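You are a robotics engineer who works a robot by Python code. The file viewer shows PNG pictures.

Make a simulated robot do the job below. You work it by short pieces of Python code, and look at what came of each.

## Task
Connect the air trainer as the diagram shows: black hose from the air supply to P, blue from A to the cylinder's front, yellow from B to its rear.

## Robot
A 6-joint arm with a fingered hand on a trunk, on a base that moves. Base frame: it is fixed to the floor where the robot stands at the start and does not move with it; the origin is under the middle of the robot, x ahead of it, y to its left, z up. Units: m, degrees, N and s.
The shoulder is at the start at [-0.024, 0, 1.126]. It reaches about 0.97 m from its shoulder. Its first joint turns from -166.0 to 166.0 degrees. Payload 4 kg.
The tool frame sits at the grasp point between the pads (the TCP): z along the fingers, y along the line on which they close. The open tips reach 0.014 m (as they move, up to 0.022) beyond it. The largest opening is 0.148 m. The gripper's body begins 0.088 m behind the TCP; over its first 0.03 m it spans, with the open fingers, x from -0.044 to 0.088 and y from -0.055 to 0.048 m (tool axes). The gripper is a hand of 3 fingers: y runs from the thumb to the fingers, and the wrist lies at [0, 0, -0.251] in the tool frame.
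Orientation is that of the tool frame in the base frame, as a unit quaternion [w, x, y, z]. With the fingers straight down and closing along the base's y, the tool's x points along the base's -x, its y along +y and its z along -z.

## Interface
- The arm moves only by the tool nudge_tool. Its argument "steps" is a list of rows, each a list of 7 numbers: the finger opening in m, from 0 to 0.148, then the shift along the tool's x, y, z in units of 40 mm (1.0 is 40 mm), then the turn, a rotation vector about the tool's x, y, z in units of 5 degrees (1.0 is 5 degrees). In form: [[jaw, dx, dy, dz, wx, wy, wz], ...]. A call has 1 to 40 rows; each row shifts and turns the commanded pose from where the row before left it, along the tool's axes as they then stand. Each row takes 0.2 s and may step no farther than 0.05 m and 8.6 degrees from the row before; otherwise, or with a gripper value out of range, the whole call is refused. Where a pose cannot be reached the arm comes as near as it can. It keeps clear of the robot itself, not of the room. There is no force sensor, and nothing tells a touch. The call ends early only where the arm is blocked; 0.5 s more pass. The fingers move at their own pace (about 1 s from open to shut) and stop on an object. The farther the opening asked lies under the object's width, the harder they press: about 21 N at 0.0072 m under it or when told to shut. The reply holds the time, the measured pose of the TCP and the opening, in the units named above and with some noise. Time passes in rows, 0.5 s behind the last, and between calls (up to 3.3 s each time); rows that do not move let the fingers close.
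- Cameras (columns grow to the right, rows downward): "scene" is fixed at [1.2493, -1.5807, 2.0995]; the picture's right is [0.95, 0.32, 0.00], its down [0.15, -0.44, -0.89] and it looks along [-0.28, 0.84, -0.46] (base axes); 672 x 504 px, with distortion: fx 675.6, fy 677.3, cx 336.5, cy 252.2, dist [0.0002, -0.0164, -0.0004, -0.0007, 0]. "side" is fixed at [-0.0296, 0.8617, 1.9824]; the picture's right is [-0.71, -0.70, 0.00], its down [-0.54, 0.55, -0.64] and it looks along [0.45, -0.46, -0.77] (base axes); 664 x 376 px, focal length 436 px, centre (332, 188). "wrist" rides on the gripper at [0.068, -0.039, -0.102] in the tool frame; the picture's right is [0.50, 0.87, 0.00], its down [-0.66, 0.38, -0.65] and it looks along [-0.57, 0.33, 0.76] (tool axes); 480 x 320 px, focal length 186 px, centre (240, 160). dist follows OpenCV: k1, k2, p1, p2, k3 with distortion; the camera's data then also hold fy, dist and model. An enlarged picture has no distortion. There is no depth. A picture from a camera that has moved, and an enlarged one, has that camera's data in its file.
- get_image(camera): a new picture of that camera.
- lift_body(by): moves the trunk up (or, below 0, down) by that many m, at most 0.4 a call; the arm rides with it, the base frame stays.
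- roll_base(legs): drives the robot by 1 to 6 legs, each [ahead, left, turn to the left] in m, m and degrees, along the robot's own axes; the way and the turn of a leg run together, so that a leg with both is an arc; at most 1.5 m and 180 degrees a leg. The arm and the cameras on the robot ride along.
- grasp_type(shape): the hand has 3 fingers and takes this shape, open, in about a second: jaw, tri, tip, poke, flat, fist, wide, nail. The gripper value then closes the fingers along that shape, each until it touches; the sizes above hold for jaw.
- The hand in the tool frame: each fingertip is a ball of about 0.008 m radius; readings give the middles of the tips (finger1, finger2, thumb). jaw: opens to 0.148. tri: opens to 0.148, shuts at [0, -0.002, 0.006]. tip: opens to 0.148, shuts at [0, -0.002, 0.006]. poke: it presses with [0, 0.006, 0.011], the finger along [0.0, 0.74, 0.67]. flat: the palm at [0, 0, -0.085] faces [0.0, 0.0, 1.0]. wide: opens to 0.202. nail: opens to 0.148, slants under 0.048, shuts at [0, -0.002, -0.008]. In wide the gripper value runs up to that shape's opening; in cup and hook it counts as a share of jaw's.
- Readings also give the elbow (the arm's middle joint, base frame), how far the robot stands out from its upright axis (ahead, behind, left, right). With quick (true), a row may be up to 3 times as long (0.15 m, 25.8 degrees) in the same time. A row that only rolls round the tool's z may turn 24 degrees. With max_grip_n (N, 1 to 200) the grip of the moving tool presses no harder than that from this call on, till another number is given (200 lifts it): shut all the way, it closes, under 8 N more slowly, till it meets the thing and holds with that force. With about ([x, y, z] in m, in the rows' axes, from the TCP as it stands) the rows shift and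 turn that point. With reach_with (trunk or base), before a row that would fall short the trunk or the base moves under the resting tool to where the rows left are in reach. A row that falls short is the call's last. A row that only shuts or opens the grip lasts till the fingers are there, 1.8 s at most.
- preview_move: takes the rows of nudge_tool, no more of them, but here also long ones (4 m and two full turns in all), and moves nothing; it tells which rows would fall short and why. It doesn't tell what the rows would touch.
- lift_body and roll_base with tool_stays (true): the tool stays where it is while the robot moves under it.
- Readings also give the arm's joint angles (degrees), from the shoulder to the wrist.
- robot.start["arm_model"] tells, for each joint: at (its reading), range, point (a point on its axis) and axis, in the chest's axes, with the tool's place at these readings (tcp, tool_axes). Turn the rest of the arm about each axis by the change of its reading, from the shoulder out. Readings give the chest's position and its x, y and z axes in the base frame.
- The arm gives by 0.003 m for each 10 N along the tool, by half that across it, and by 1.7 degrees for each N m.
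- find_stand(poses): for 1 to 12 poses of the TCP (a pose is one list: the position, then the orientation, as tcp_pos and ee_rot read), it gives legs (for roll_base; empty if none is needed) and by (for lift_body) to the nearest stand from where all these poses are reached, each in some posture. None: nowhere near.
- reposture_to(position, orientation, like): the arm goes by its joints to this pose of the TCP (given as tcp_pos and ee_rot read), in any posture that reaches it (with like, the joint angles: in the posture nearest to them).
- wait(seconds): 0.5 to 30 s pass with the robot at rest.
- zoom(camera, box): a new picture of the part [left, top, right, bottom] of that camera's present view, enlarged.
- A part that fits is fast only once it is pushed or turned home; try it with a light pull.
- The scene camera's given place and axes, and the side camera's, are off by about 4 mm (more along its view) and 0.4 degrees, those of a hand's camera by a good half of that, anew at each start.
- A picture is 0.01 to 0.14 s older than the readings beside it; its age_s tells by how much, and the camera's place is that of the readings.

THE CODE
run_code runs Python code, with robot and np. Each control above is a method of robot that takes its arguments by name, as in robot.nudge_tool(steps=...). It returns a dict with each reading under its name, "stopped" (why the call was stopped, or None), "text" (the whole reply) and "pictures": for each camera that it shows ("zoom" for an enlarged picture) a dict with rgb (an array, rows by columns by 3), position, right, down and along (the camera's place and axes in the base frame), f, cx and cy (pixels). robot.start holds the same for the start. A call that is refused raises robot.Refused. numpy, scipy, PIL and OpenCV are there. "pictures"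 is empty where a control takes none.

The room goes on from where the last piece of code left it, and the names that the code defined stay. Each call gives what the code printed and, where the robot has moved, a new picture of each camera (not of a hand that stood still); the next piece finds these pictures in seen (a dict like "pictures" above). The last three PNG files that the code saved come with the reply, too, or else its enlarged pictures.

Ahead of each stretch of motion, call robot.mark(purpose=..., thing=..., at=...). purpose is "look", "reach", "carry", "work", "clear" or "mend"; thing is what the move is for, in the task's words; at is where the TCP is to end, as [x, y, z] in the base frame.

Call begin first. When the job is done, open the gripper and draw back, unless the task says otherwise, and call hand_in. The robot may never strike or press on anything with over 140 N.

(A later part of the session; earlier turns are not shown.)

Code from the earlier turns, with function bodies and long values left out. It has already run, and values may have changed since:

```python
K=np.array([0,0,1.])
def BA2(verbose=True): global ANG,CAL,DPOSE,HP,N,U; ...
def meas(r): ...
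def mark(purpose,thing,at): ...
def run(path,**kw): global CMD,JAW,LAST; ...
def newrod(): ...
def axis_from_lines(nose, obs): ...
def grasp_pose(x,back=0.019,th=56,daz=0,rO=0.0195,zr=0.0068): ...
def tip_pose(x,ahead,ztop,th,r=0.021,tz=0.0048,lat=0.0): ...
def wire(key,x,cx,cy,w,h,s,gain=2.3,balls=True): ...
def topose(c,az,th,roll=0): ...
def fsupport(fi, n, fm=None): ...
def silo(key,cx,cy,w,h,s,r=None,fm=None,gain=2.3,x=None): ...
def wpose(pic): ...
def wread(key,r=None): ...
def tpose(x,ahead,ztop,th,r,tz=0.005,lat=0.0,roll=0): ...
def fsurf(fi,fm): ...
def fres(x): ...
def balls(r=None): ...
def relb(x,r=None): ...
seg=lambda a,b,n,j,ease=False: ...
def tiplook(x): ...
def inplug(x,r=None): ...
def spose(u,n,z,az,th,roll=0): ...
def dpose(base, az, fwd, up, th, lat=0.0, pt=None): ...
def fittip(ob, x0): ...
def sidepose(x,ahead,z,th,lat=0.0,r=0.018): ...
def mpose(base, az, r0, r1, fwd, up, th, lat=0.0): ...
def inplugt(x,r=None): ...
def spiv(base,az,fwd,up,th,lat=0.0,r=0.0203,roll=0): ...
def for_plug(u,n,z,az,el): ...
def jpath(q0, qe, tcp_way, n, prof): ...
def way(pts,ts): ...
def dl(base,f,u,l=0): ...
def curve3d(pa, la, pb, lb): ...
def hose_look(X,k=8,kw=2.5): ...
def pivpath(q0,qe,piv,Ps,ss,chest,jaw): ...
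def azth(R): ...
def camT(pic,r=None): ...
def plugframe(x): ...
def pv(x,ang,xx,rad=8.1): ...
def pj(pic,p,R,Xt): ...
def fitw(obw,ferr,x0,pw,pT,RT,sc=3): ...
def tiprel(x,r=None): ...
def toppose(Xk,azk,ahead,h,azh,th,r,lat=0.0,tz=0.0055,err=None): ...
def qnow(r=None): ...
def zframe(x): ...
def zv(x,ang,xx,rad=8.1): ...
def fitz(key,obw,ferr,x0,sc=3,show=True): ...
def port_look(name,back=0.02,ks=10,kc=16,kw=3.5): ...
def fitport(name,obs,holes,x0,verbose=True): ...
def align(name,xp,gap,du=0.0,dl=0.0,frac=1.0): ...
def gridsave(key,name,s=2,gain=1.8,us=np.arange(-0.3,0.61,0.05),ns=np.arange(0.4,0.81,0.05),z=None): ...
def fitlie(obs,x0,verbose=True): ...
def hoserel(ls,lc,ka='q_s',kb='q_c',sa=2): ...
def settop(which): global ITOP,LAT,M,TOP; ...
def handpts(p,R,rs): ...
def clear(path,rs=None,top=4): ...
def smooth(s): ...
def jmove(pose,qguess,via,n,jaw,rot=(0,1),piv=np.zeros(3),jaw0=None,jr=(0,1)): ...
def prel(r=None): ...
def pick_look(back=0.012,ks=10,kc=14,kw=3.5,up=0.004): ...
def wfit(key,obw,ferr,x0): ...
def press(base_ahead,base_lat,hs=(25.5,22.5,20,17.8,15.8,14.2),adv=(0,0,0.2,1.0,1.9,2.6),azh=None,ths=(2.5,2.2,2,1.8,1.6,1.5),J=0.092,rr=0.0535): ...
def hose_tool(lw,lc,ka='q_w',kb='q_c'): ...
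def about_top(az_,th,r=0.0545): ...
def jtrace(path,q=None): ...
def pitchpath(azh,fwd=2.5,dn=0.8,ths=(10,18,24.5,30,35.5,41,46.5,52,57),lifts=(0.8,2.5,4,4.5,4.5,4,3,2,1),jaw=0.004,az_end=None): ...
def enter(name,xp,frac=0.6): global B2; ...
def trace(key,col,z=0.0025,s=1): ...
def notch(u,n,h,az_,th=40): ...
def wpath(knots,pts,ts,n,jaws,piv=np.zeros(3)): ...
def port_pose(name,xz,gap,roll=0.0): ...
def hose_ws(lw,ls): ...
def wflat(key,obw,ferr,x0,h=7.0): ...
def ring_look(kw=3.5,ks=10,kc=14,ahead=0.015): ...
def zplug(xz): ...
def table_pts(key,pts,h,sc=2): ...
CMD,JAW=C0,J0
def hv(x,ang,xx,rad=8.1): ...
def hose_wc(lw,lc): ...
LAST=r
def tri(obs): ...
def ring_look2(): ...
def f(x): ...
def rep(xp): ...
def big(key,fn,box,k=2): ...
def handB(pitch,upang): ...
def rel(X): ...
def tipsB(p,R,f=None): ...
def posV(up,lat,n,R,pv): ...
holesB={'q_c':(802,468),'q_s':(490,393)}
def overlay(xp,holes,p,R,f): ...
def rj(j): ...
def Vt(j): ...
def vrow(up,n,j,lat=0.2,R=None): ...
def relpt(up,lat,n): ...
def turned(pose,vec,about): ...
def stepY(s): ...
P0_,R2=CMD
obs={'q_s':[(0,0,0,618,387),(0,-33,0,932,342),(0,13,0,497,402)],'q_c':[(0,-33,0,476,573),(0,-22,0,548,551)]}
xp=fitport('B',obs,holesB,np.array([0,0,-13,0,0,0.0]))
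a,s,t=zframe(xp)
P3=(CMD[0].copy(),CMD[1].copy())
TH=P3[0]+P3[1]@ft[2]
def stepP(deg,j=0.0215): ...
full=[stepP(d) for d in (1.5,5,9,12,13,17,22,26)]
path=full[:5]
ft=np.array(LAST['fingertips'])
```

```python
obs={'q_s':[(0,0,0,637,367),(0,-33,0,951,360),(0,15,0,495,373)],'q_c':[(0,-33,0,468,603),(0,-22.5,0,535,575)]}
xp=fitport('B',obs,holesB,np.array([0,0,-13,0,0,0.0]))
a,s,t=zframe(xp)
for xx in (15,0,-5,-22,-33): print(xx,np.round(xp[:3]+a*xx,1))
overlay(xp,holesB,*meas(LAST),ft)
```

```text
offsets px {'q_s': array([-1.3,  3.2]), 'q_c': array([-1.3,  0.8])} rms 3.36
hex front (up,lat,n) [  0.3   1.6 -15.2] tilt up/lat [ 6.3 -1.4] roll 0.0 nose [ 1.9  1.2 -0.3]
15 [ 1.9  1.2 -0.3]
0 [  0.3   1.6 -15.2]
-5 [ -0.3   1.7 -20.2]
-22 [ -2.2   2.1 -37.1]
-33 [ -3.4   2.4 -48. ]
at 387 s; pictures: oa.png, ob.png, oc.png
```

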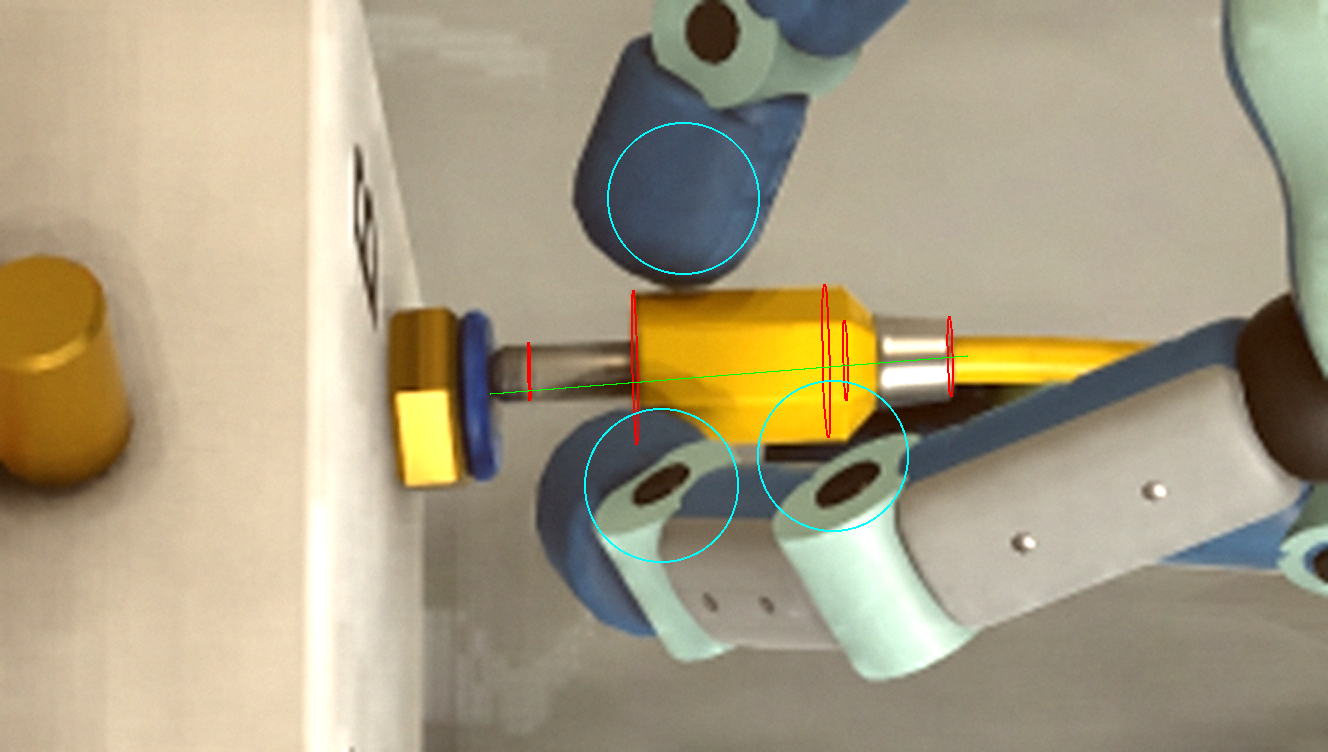

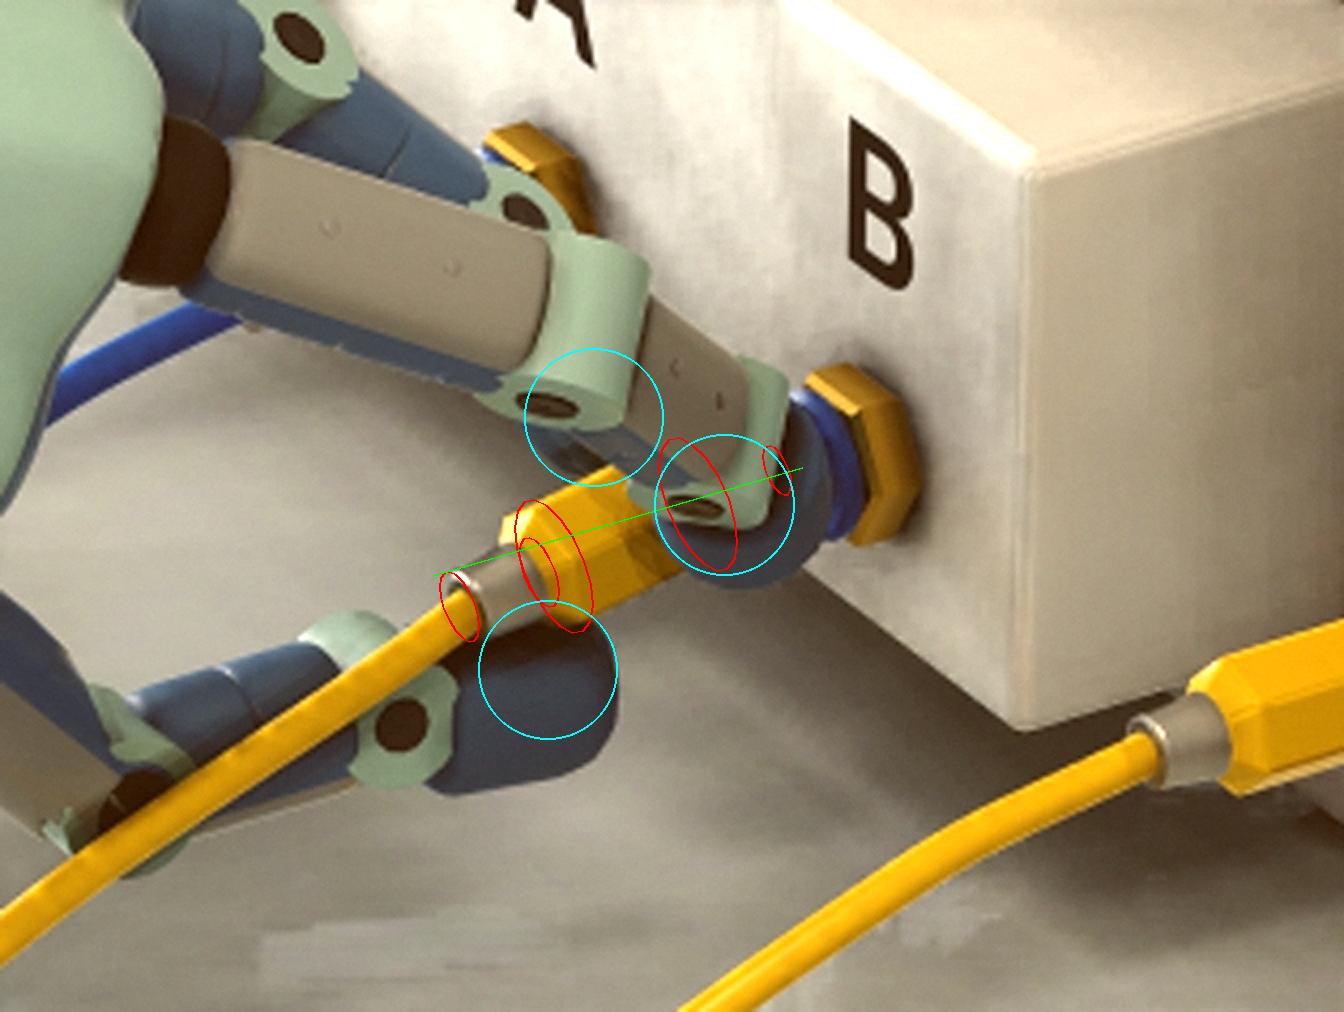

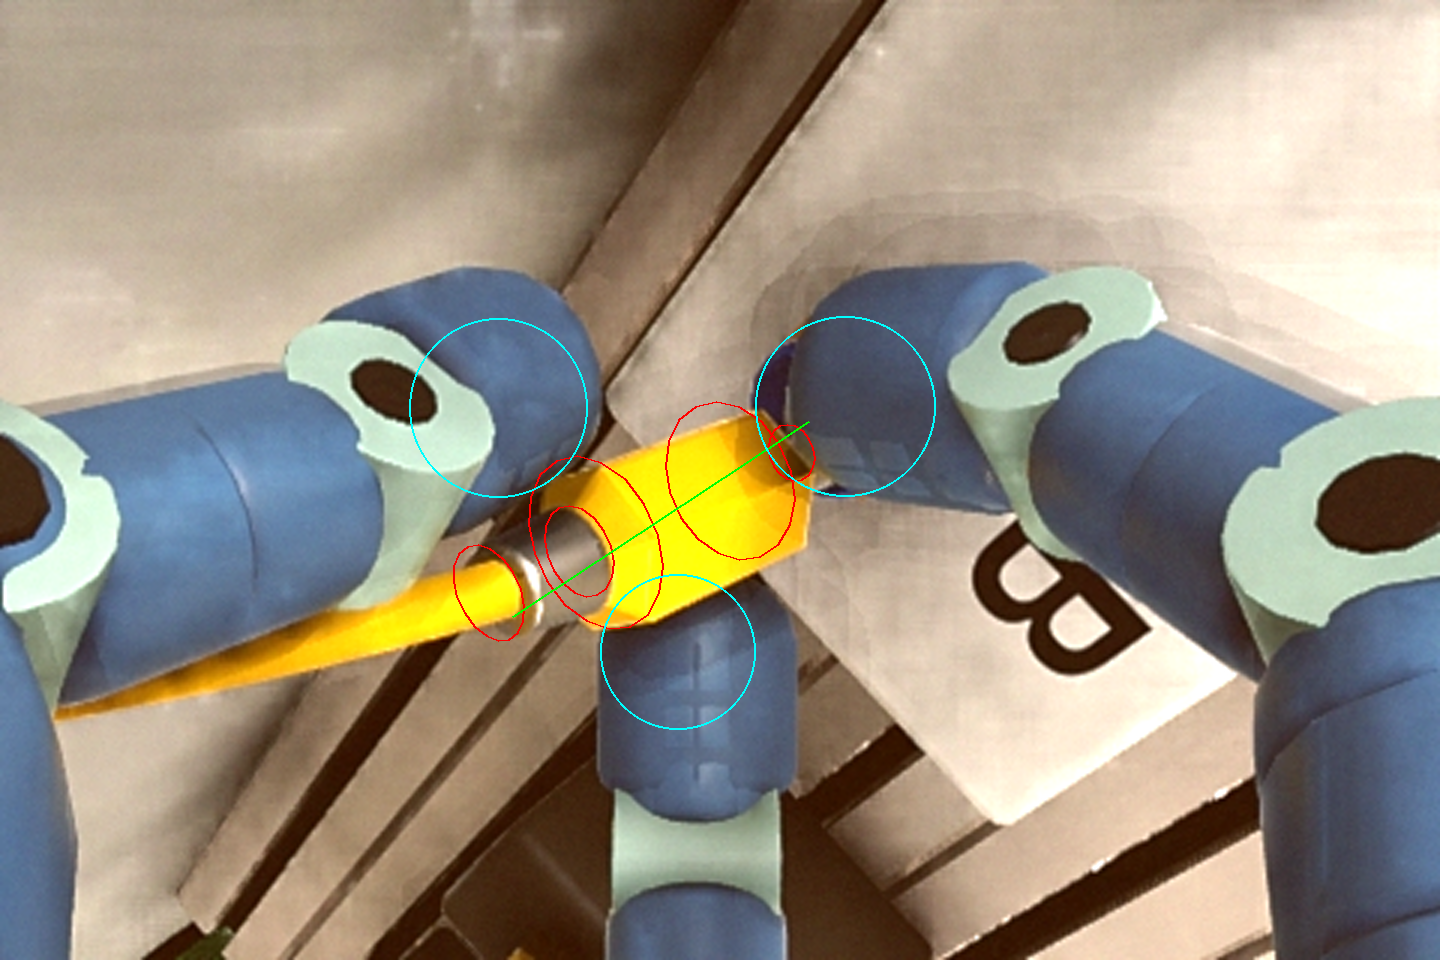

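```python
mark('mend','yellow hose plug at port B',CMD[0])
run([(CMD[0],CMD[1],0.009)],max_grip_n=4)
port_look('B',0.018,14,24,2.5)
ft=np.array(LAST['fingertips']); print(np.round(ft*1e3,1),tipsB(*CMD),tipsB(*meas(LAST)))
```

```text
t 387.9 stopped None tcp [155.1999 731.2595 921.4   ] err mm [-0.7187 -0.3382  0.9251] err deg [0.05 0.08 0.13]
 grip 0.0147 tips(top,lat,z) [[13.0, -1.9, 6.2], [-7.5, 13.2, 5.9], [-7.5, -11.5, 4.6]] q [-15.1, 35.8, 0.0, 119.3, 33.3, -43.3, -20.2]
[[ 12.2   4.8   6.2]
 [-13.1   7.7   5.9]
 [ -0.7 -13.7   4.6]] [[0.4, -11.8, -20.1], [5.6, 13.1, -21.9], [-12.9, 1.1, -33.1]] [[1.4, -12.5, -20.5], [6.5, 12.4, -22.2], [-12.0, 0.4, -33.4]]
at 388 s; pictures: scene, wrist, side, a.png, b.png, c.png
```

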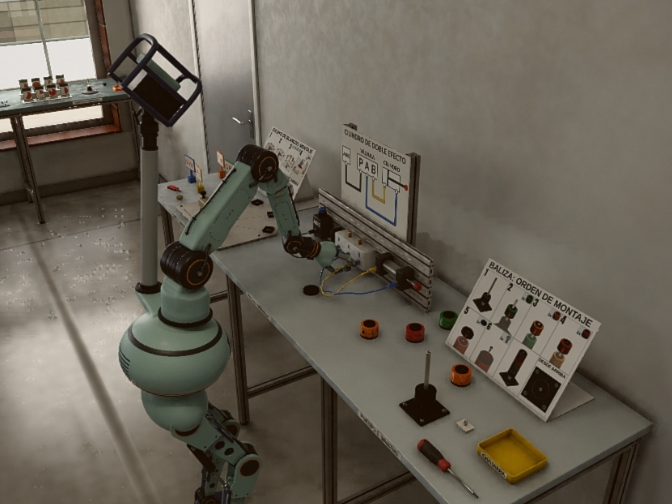

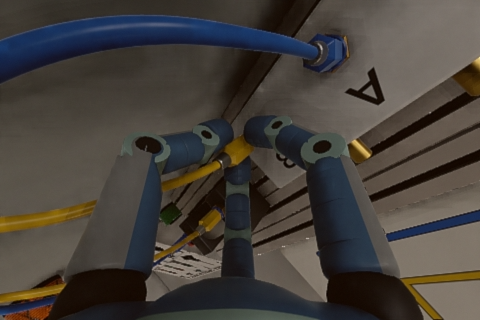

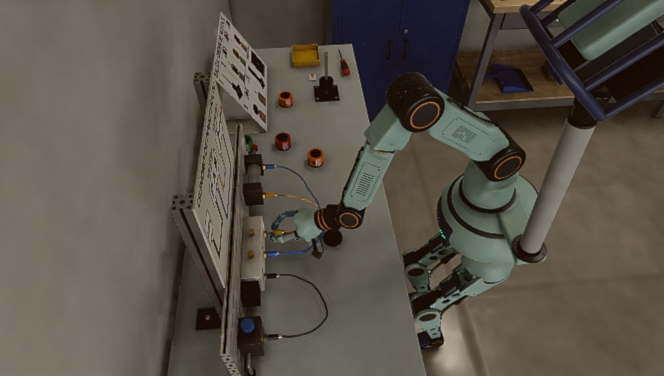

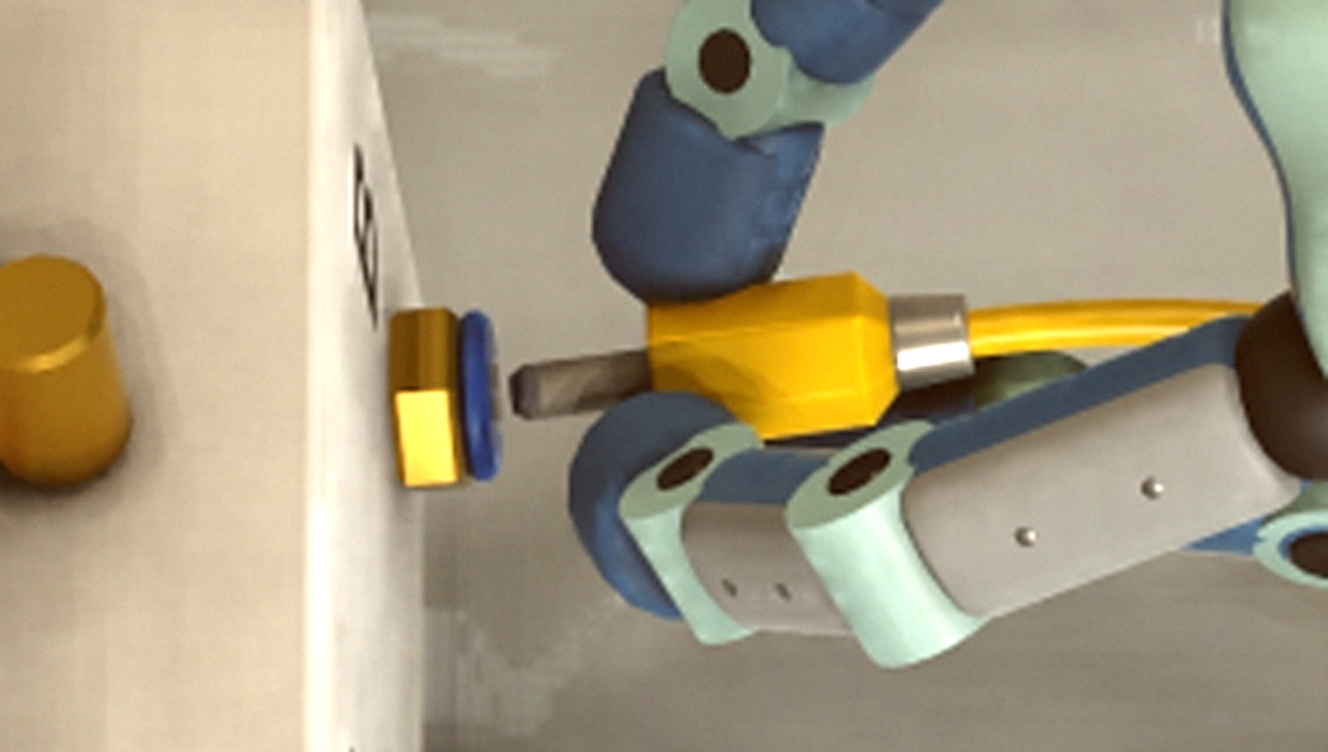

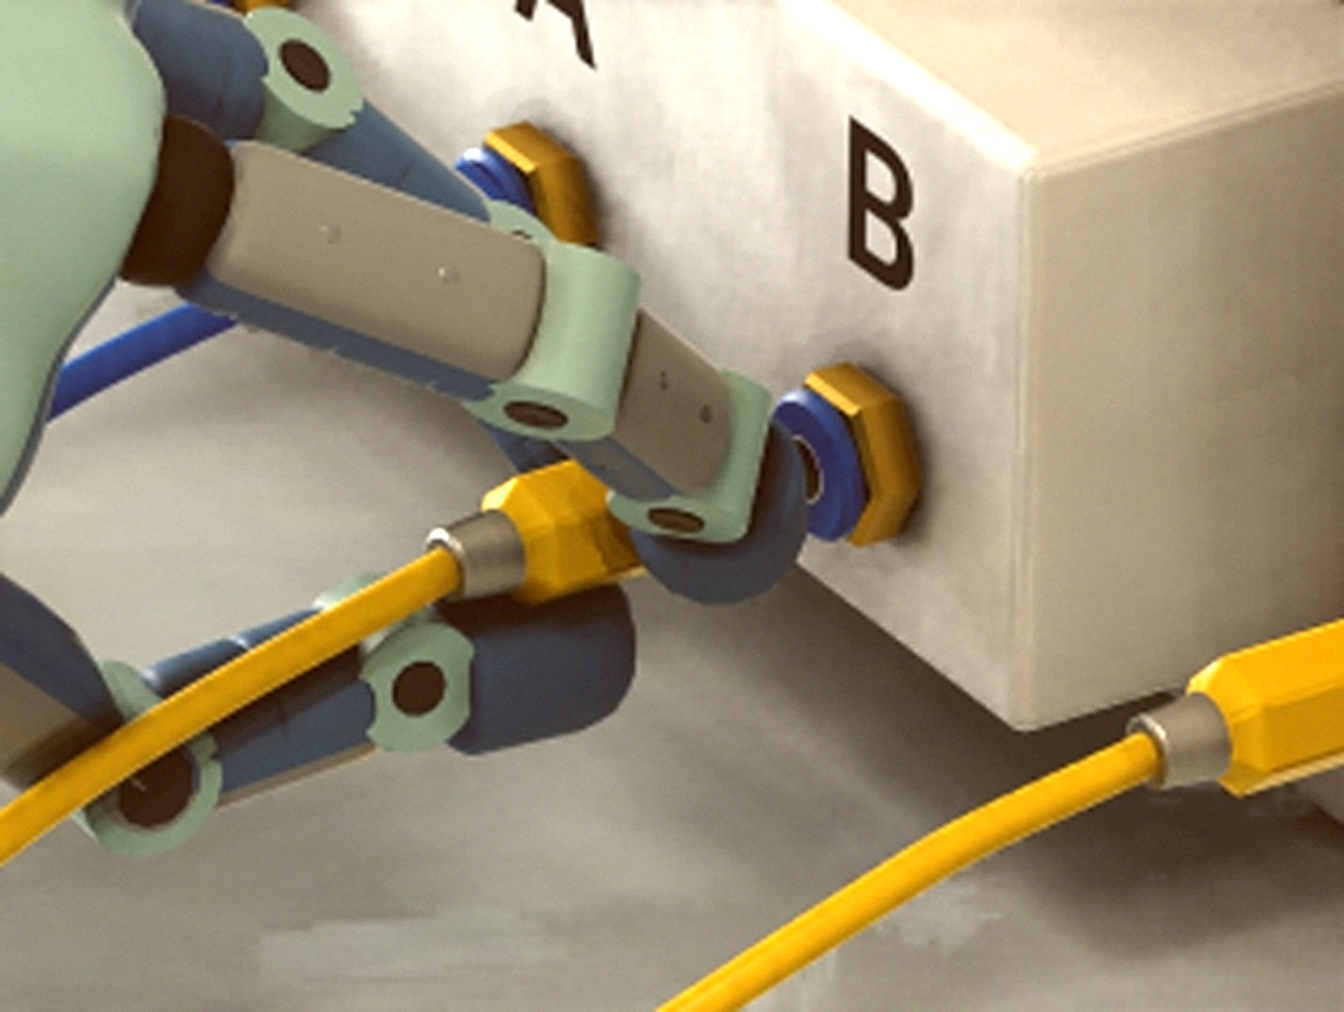

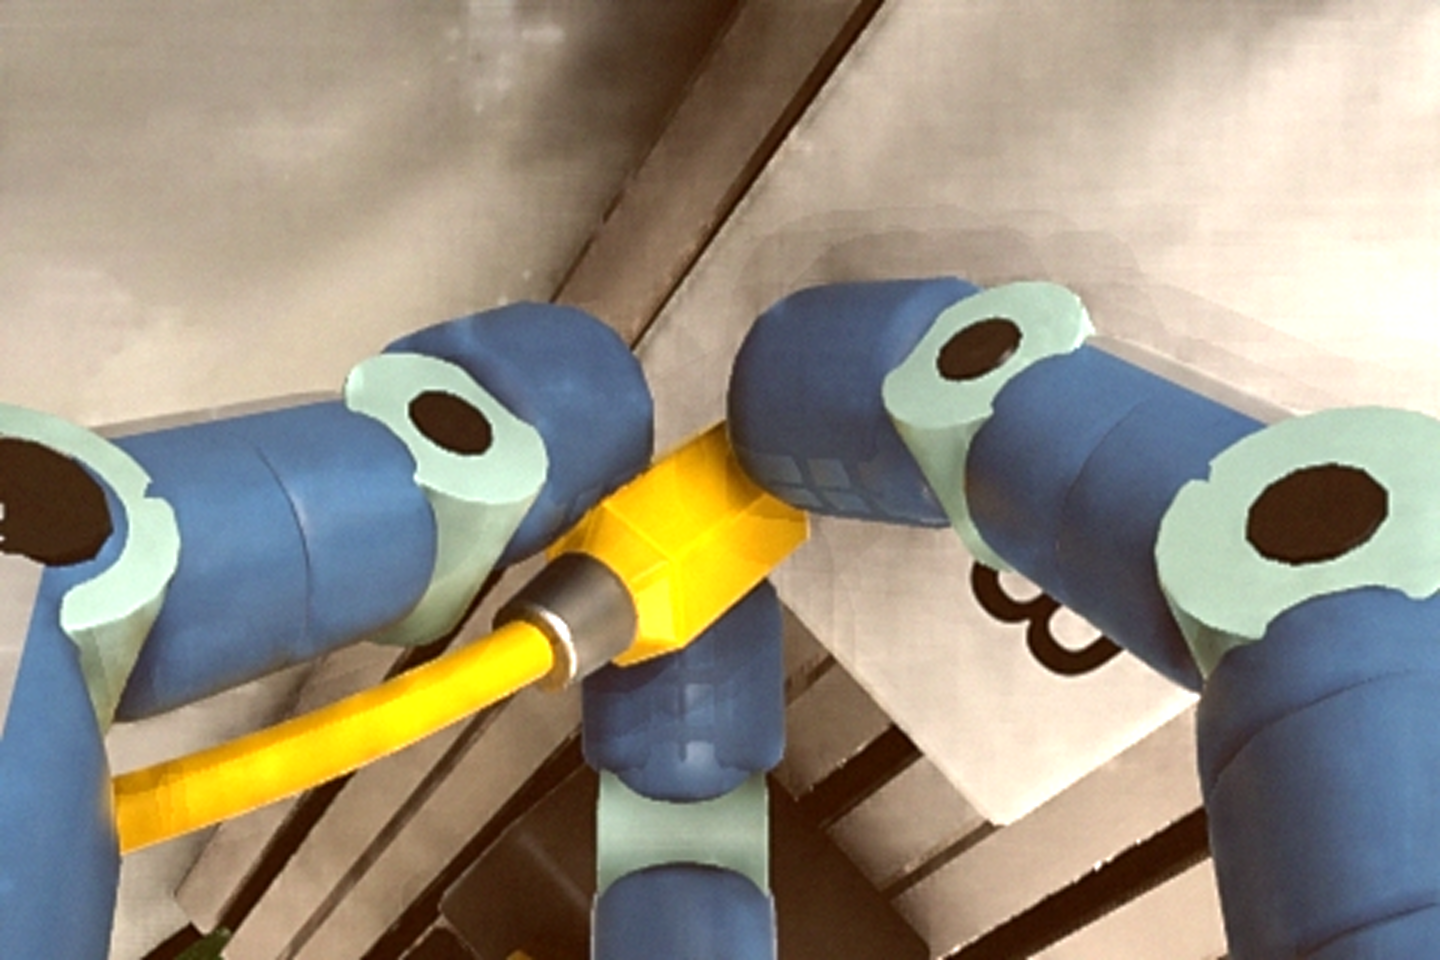

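```python
obs={'q_s':[(0,0,0,652,377),(0,-33,0,968,332),(0,15,0,512,394)],'q_c':[(0,-33,0,446,564),(0,-22.5,0,520,545)]}
xp=fitport('B',obs,holesB,np.array([0,0,-13,0,0,0.0]))
a,s,t=zframe(xp)
for xx in (15,0,-5,-22,-33): print(xx,np.round(xp[:3]+a*xx,1))
overlay(xp,holesB,*meas(LAST),ft); rep(xp)
```

```text
offsets px {'q_s': array([-1.3,  3.2]), 'q_c': array([-1.3,  0.8])} rms 2.04
hex front (up,lat,n) [  0.    0.7 -17. ] tilt up/lat [-4.  -1.7] roll 0.0 nose [-1.   0.2 -2. ]
15 [-1.   0.2 -2. ]
0 [  0.    0.7 -17. ]
-5 [  0.4   0.8 -22. ]
-22 [  1.5   1.3 -38.9]
-33 [  2.3   1.7 -49.9]
 tip along -3.1 up 1.1 lat 13.3
 tip along -6.0 up 6.1 lat -11.6
 tip along -15.5 up -13.1 lat 0.8
at 388 s; pictures: oa.png, ob.png, oc.png
```

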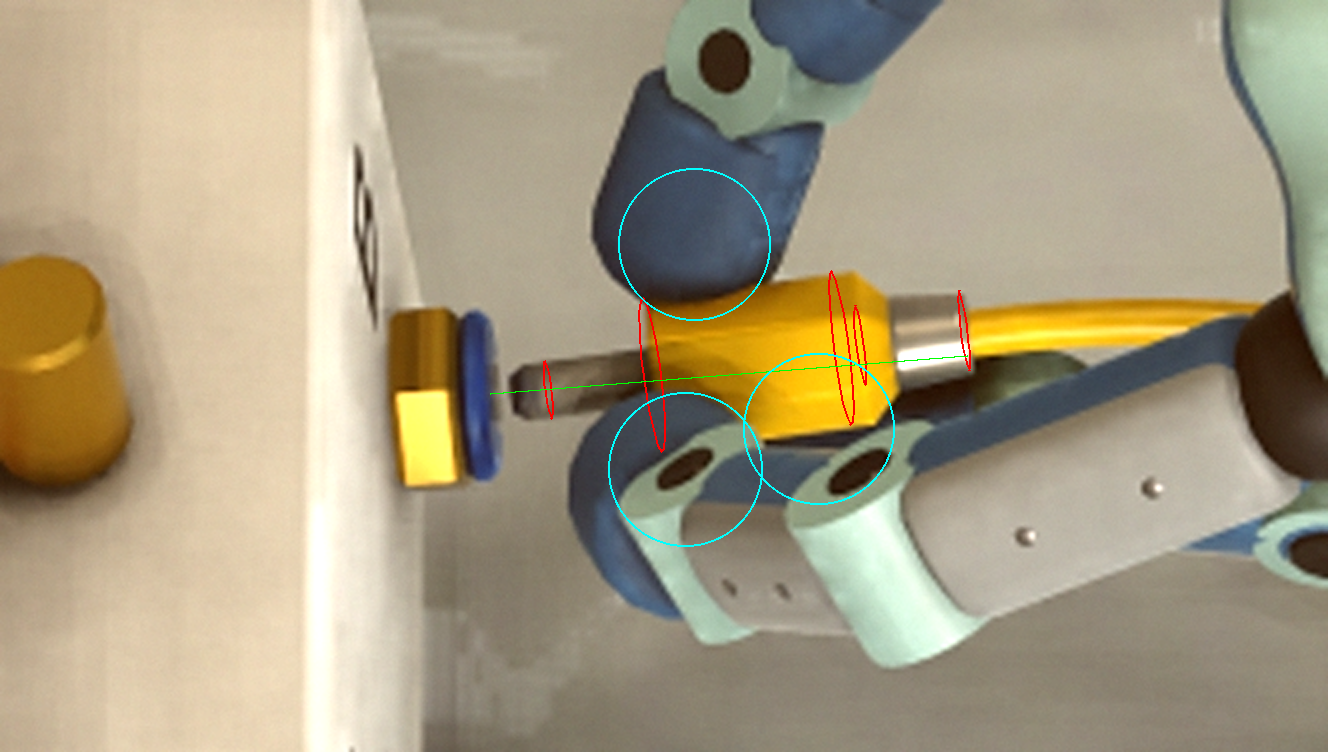

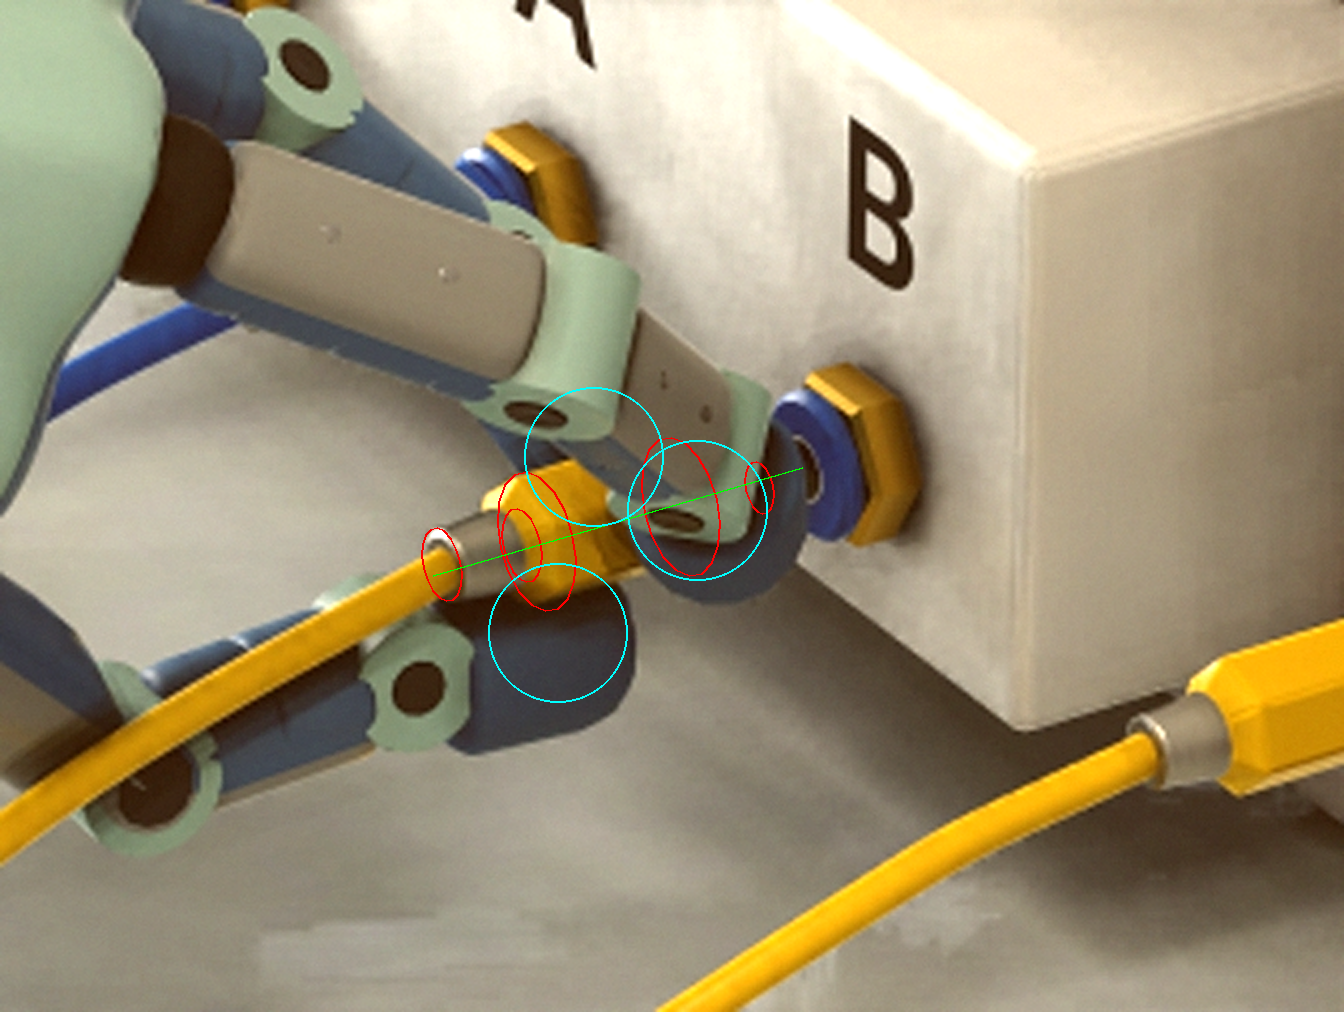

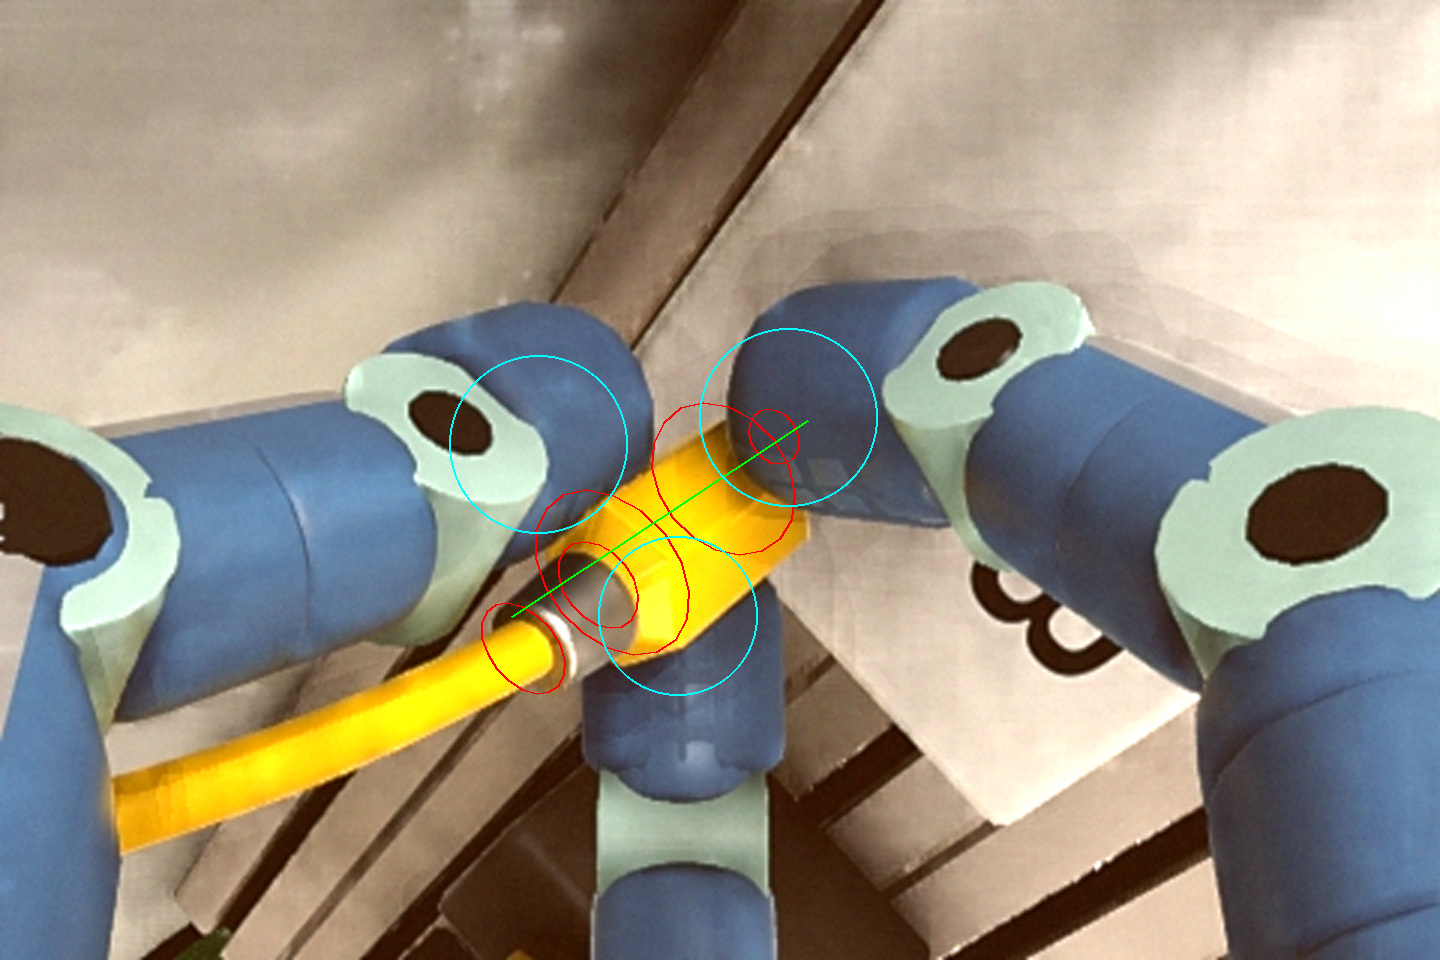

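```python
P4=(CMD[0].copy(),CMD[1].copy())
path=[(P4[0]+N*d*1e-3+K*0.0003-U*0.0001,P4[1],0.009) for d in (1.2,3.4,5.2)]
mark('work','yellow hose plug into port B',path[-1][0])
run(path)
port_look('B',0.018,14,24,2.5)
ft=np.array(LAST['fingertips']); print(np.round(ft*1e3,1),tipsB(*CMD),tipsB(*meas(LAST)))
```

```text
t 389.0 stopped None tcp [155.4824 736.7011 921.4   ] err mm [-0.3362 -0.0967  0.6251] err deg [0.05 0.08 0.13]
 grip 0.0132 tips(top,lat,z) [[12.4, -1.3, 4.8], [-7.5, 13.2, 5.9], [-7.5, -11.5, 4.6]] q [-14.9, 36.1, 0.0, 118.4, 33.4, -42.7, -20.5]
[[ 11.4   5.1   4.8]
 [-13.1   7.7   5.9]
 [ -0.7 -13.7   4.6]] [[1.8, -11.3, -16.0], [5.9, 13.0, -16.7], [-12.6, 1.0, -27.9]] [[2.5, -11.7, -16.1], [6.5, 12.7, -16.8], [-12.0, 0.6, -27.9]]
at 389 s; pictures: scene, wrist, side, a.png, b.png, c.png
```

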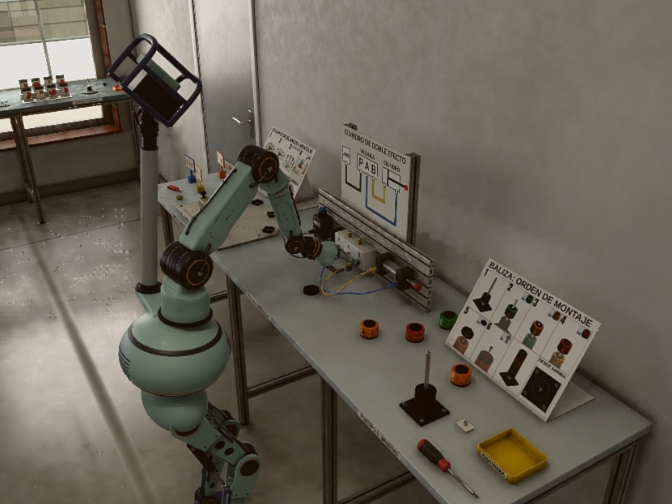

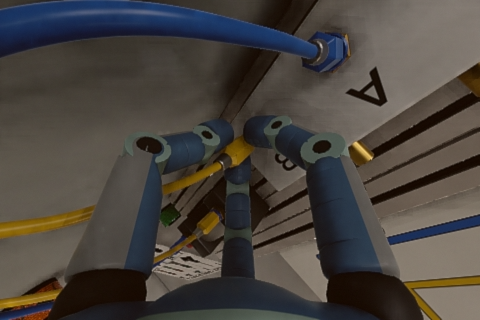

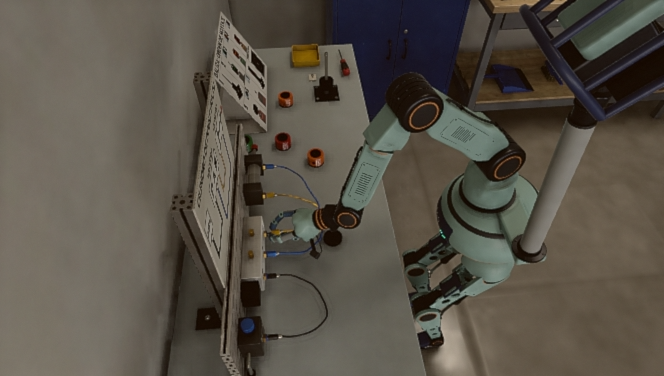

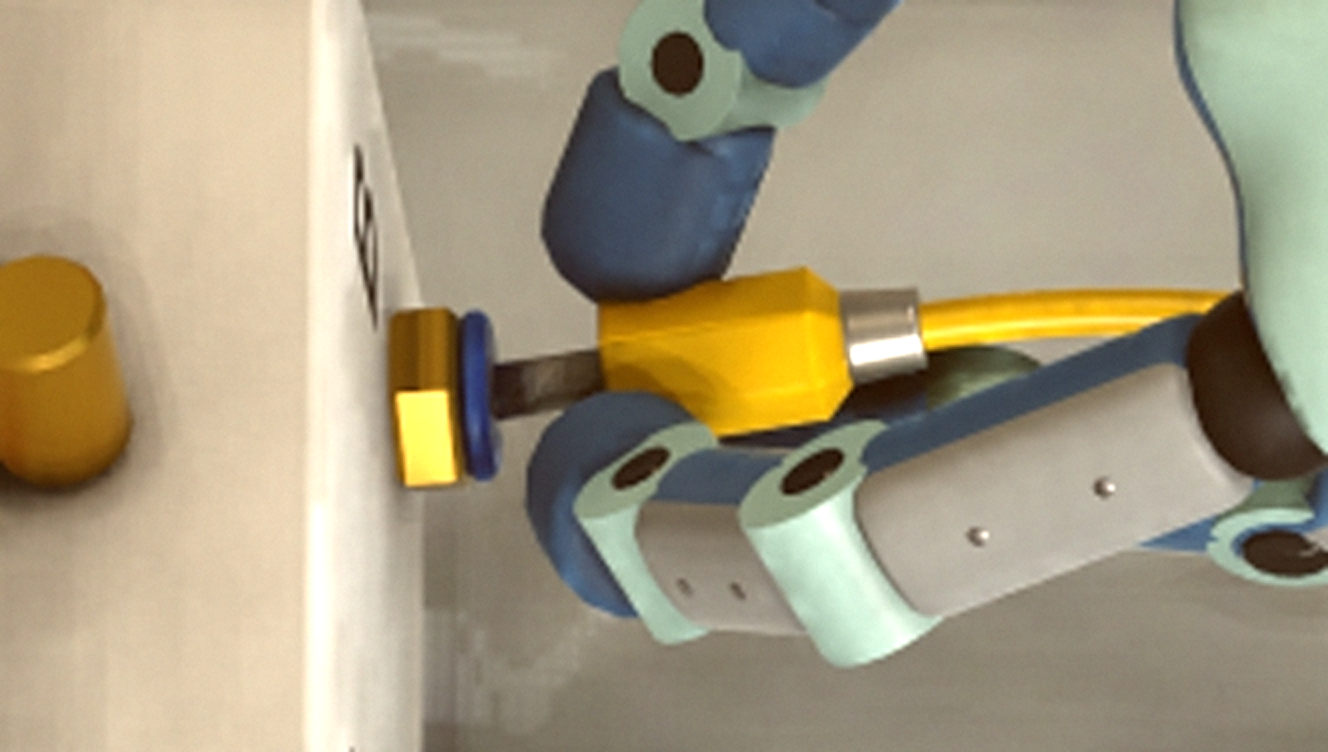

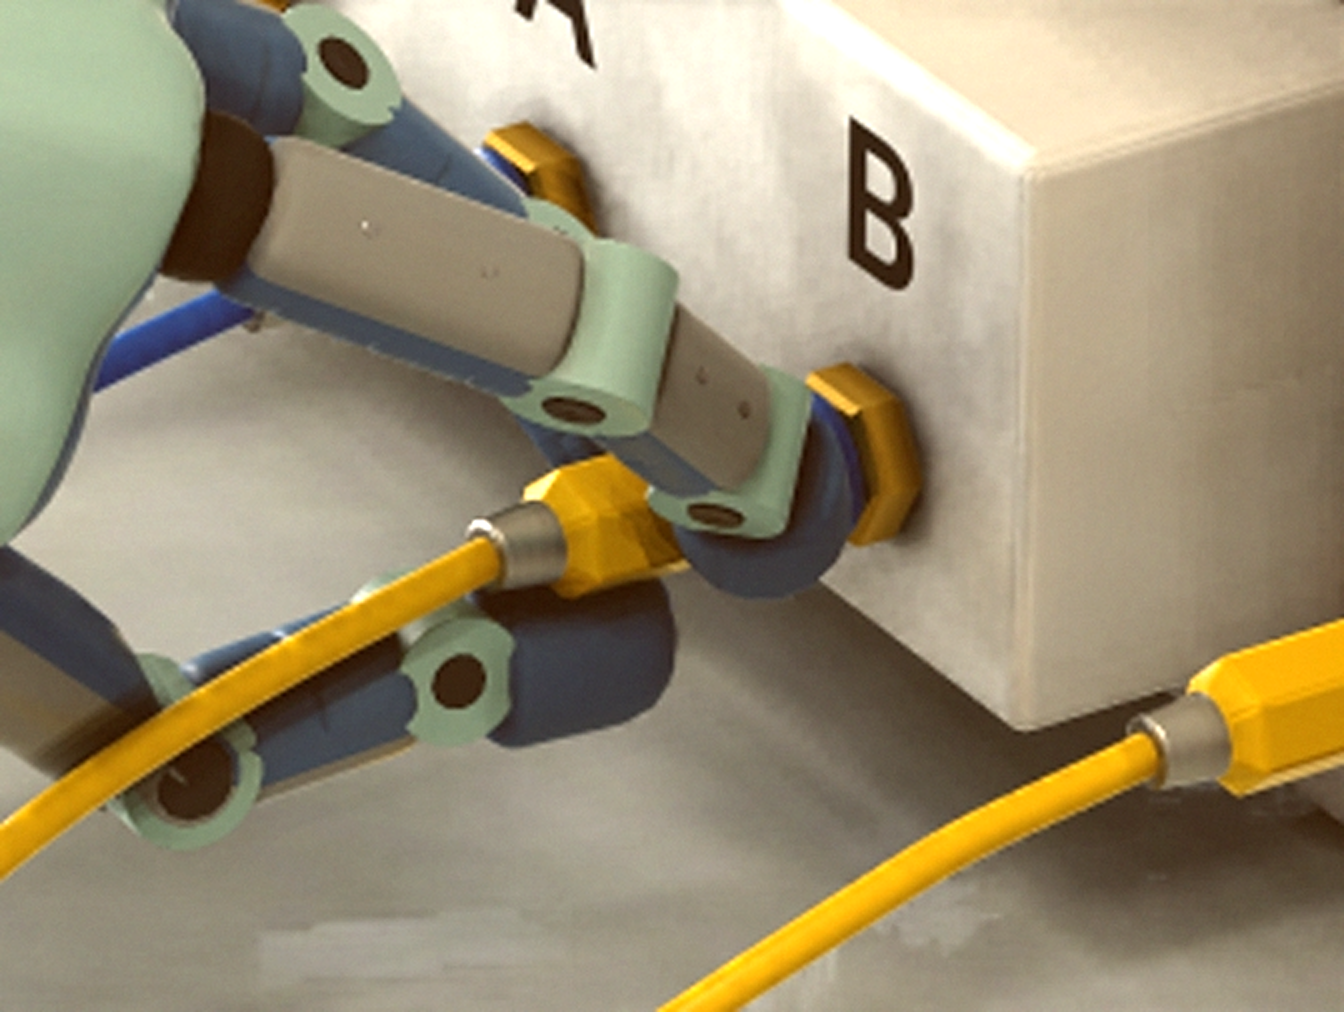

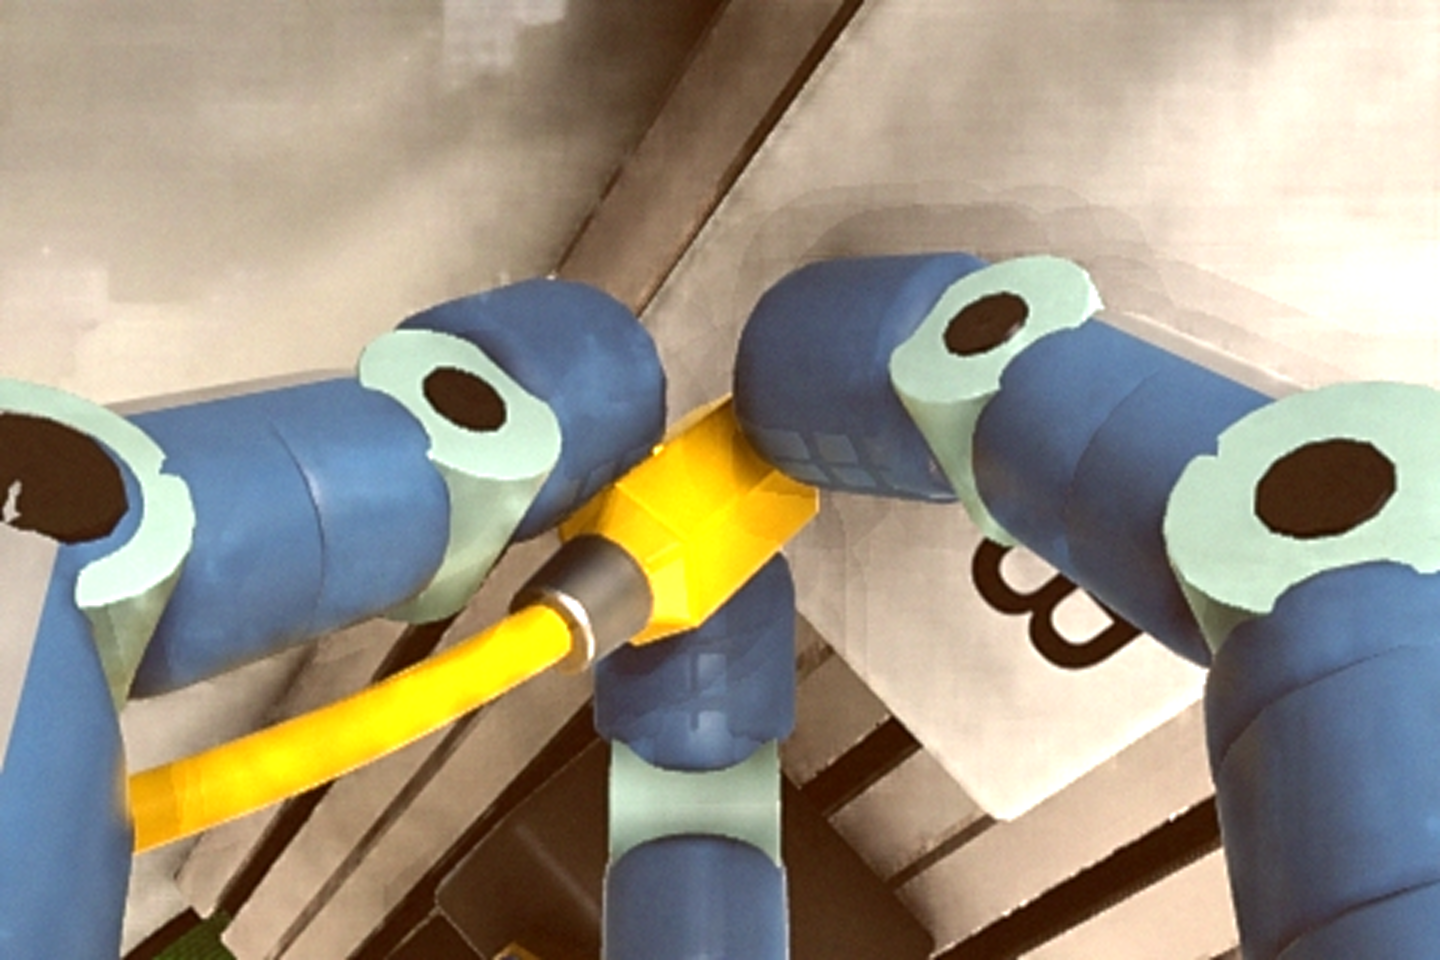

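```python
P5=(CMD[0].copy(),CMD[1].copy()); C5=P5[0]+P5[1]@np.array([-0.0005,0,0.0055])
def stepQ(s,j):
    P_=turned(P5,17*s*U,C5); return (P_[0]+(K*0.0004-U*0.0008)*s,P_[1],j)
path=[stepQ(s,j) for s,j in ((0.1,0.009),(0.3,0.009),(0.55,0.004),(0.8,0.004),(0.95,0.004),(1,0.004))]
print(tipsB(*path[-1][:2])); clear(path); jtrace(path)
mark('work','yellow hose plug into port B',path[-1][0])
run(path,max_grip_n=5.5)
port_look('B',0.018,14,24,2.5)
ft=np.array(LAST['fingertips']); print(np.round(ft*1e3,1),tipsB(*CMD),tipsB(*meas(LAST)))
```

```text
[[3.1, -12.1, -17.2], [6.9, 12.2, -19.0], [-14.1, 0.2, -24.3]]
clear mm: [('cB', 6, 0, 'fing'), ('bluA3', 12, 5, 'cam'), ('table', 16, 5, 'fing'), ('valve', 16, 0, 'fing')]
end q [-15.6  45.    0.  120.7  25.9 -69.   -8.8] max step [0.2 2.4 0.  0.9 2.1 6.6 3. ]
t 391.4 stopped None tcp [154.0355 736.4068 920.9   ] err mm [-0.9831  0.2547  1.1689] err deg [-0.2  -0.16 -0.02]
 grip 0.0123 tips(top,lat,z) [[11.2, -2.0, 6.9], [-9.5, 12.7, 6.6], [-5.2, -9.9, 4.3]] q [-15.7, 44.7, 0.0, 120.6, 26.1, -68.6, -9.1]
[[ 10.7   3.9   6.9]
 [-14.6   6.2   6.6]
 [  0.5 -11.2   4.3]] [[1.5, -11.0, -15.6], [5.3, 13.8, -19.0], [-11.7, -1.1, -23.7]] [[2.6, -12.0, -15.3], [6.5, 12.8, -18.7], [-10.6, -2.0, -23.5]]
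at 392 s; pictures: scene, wrist, side, a.png, b.png, c.png
```

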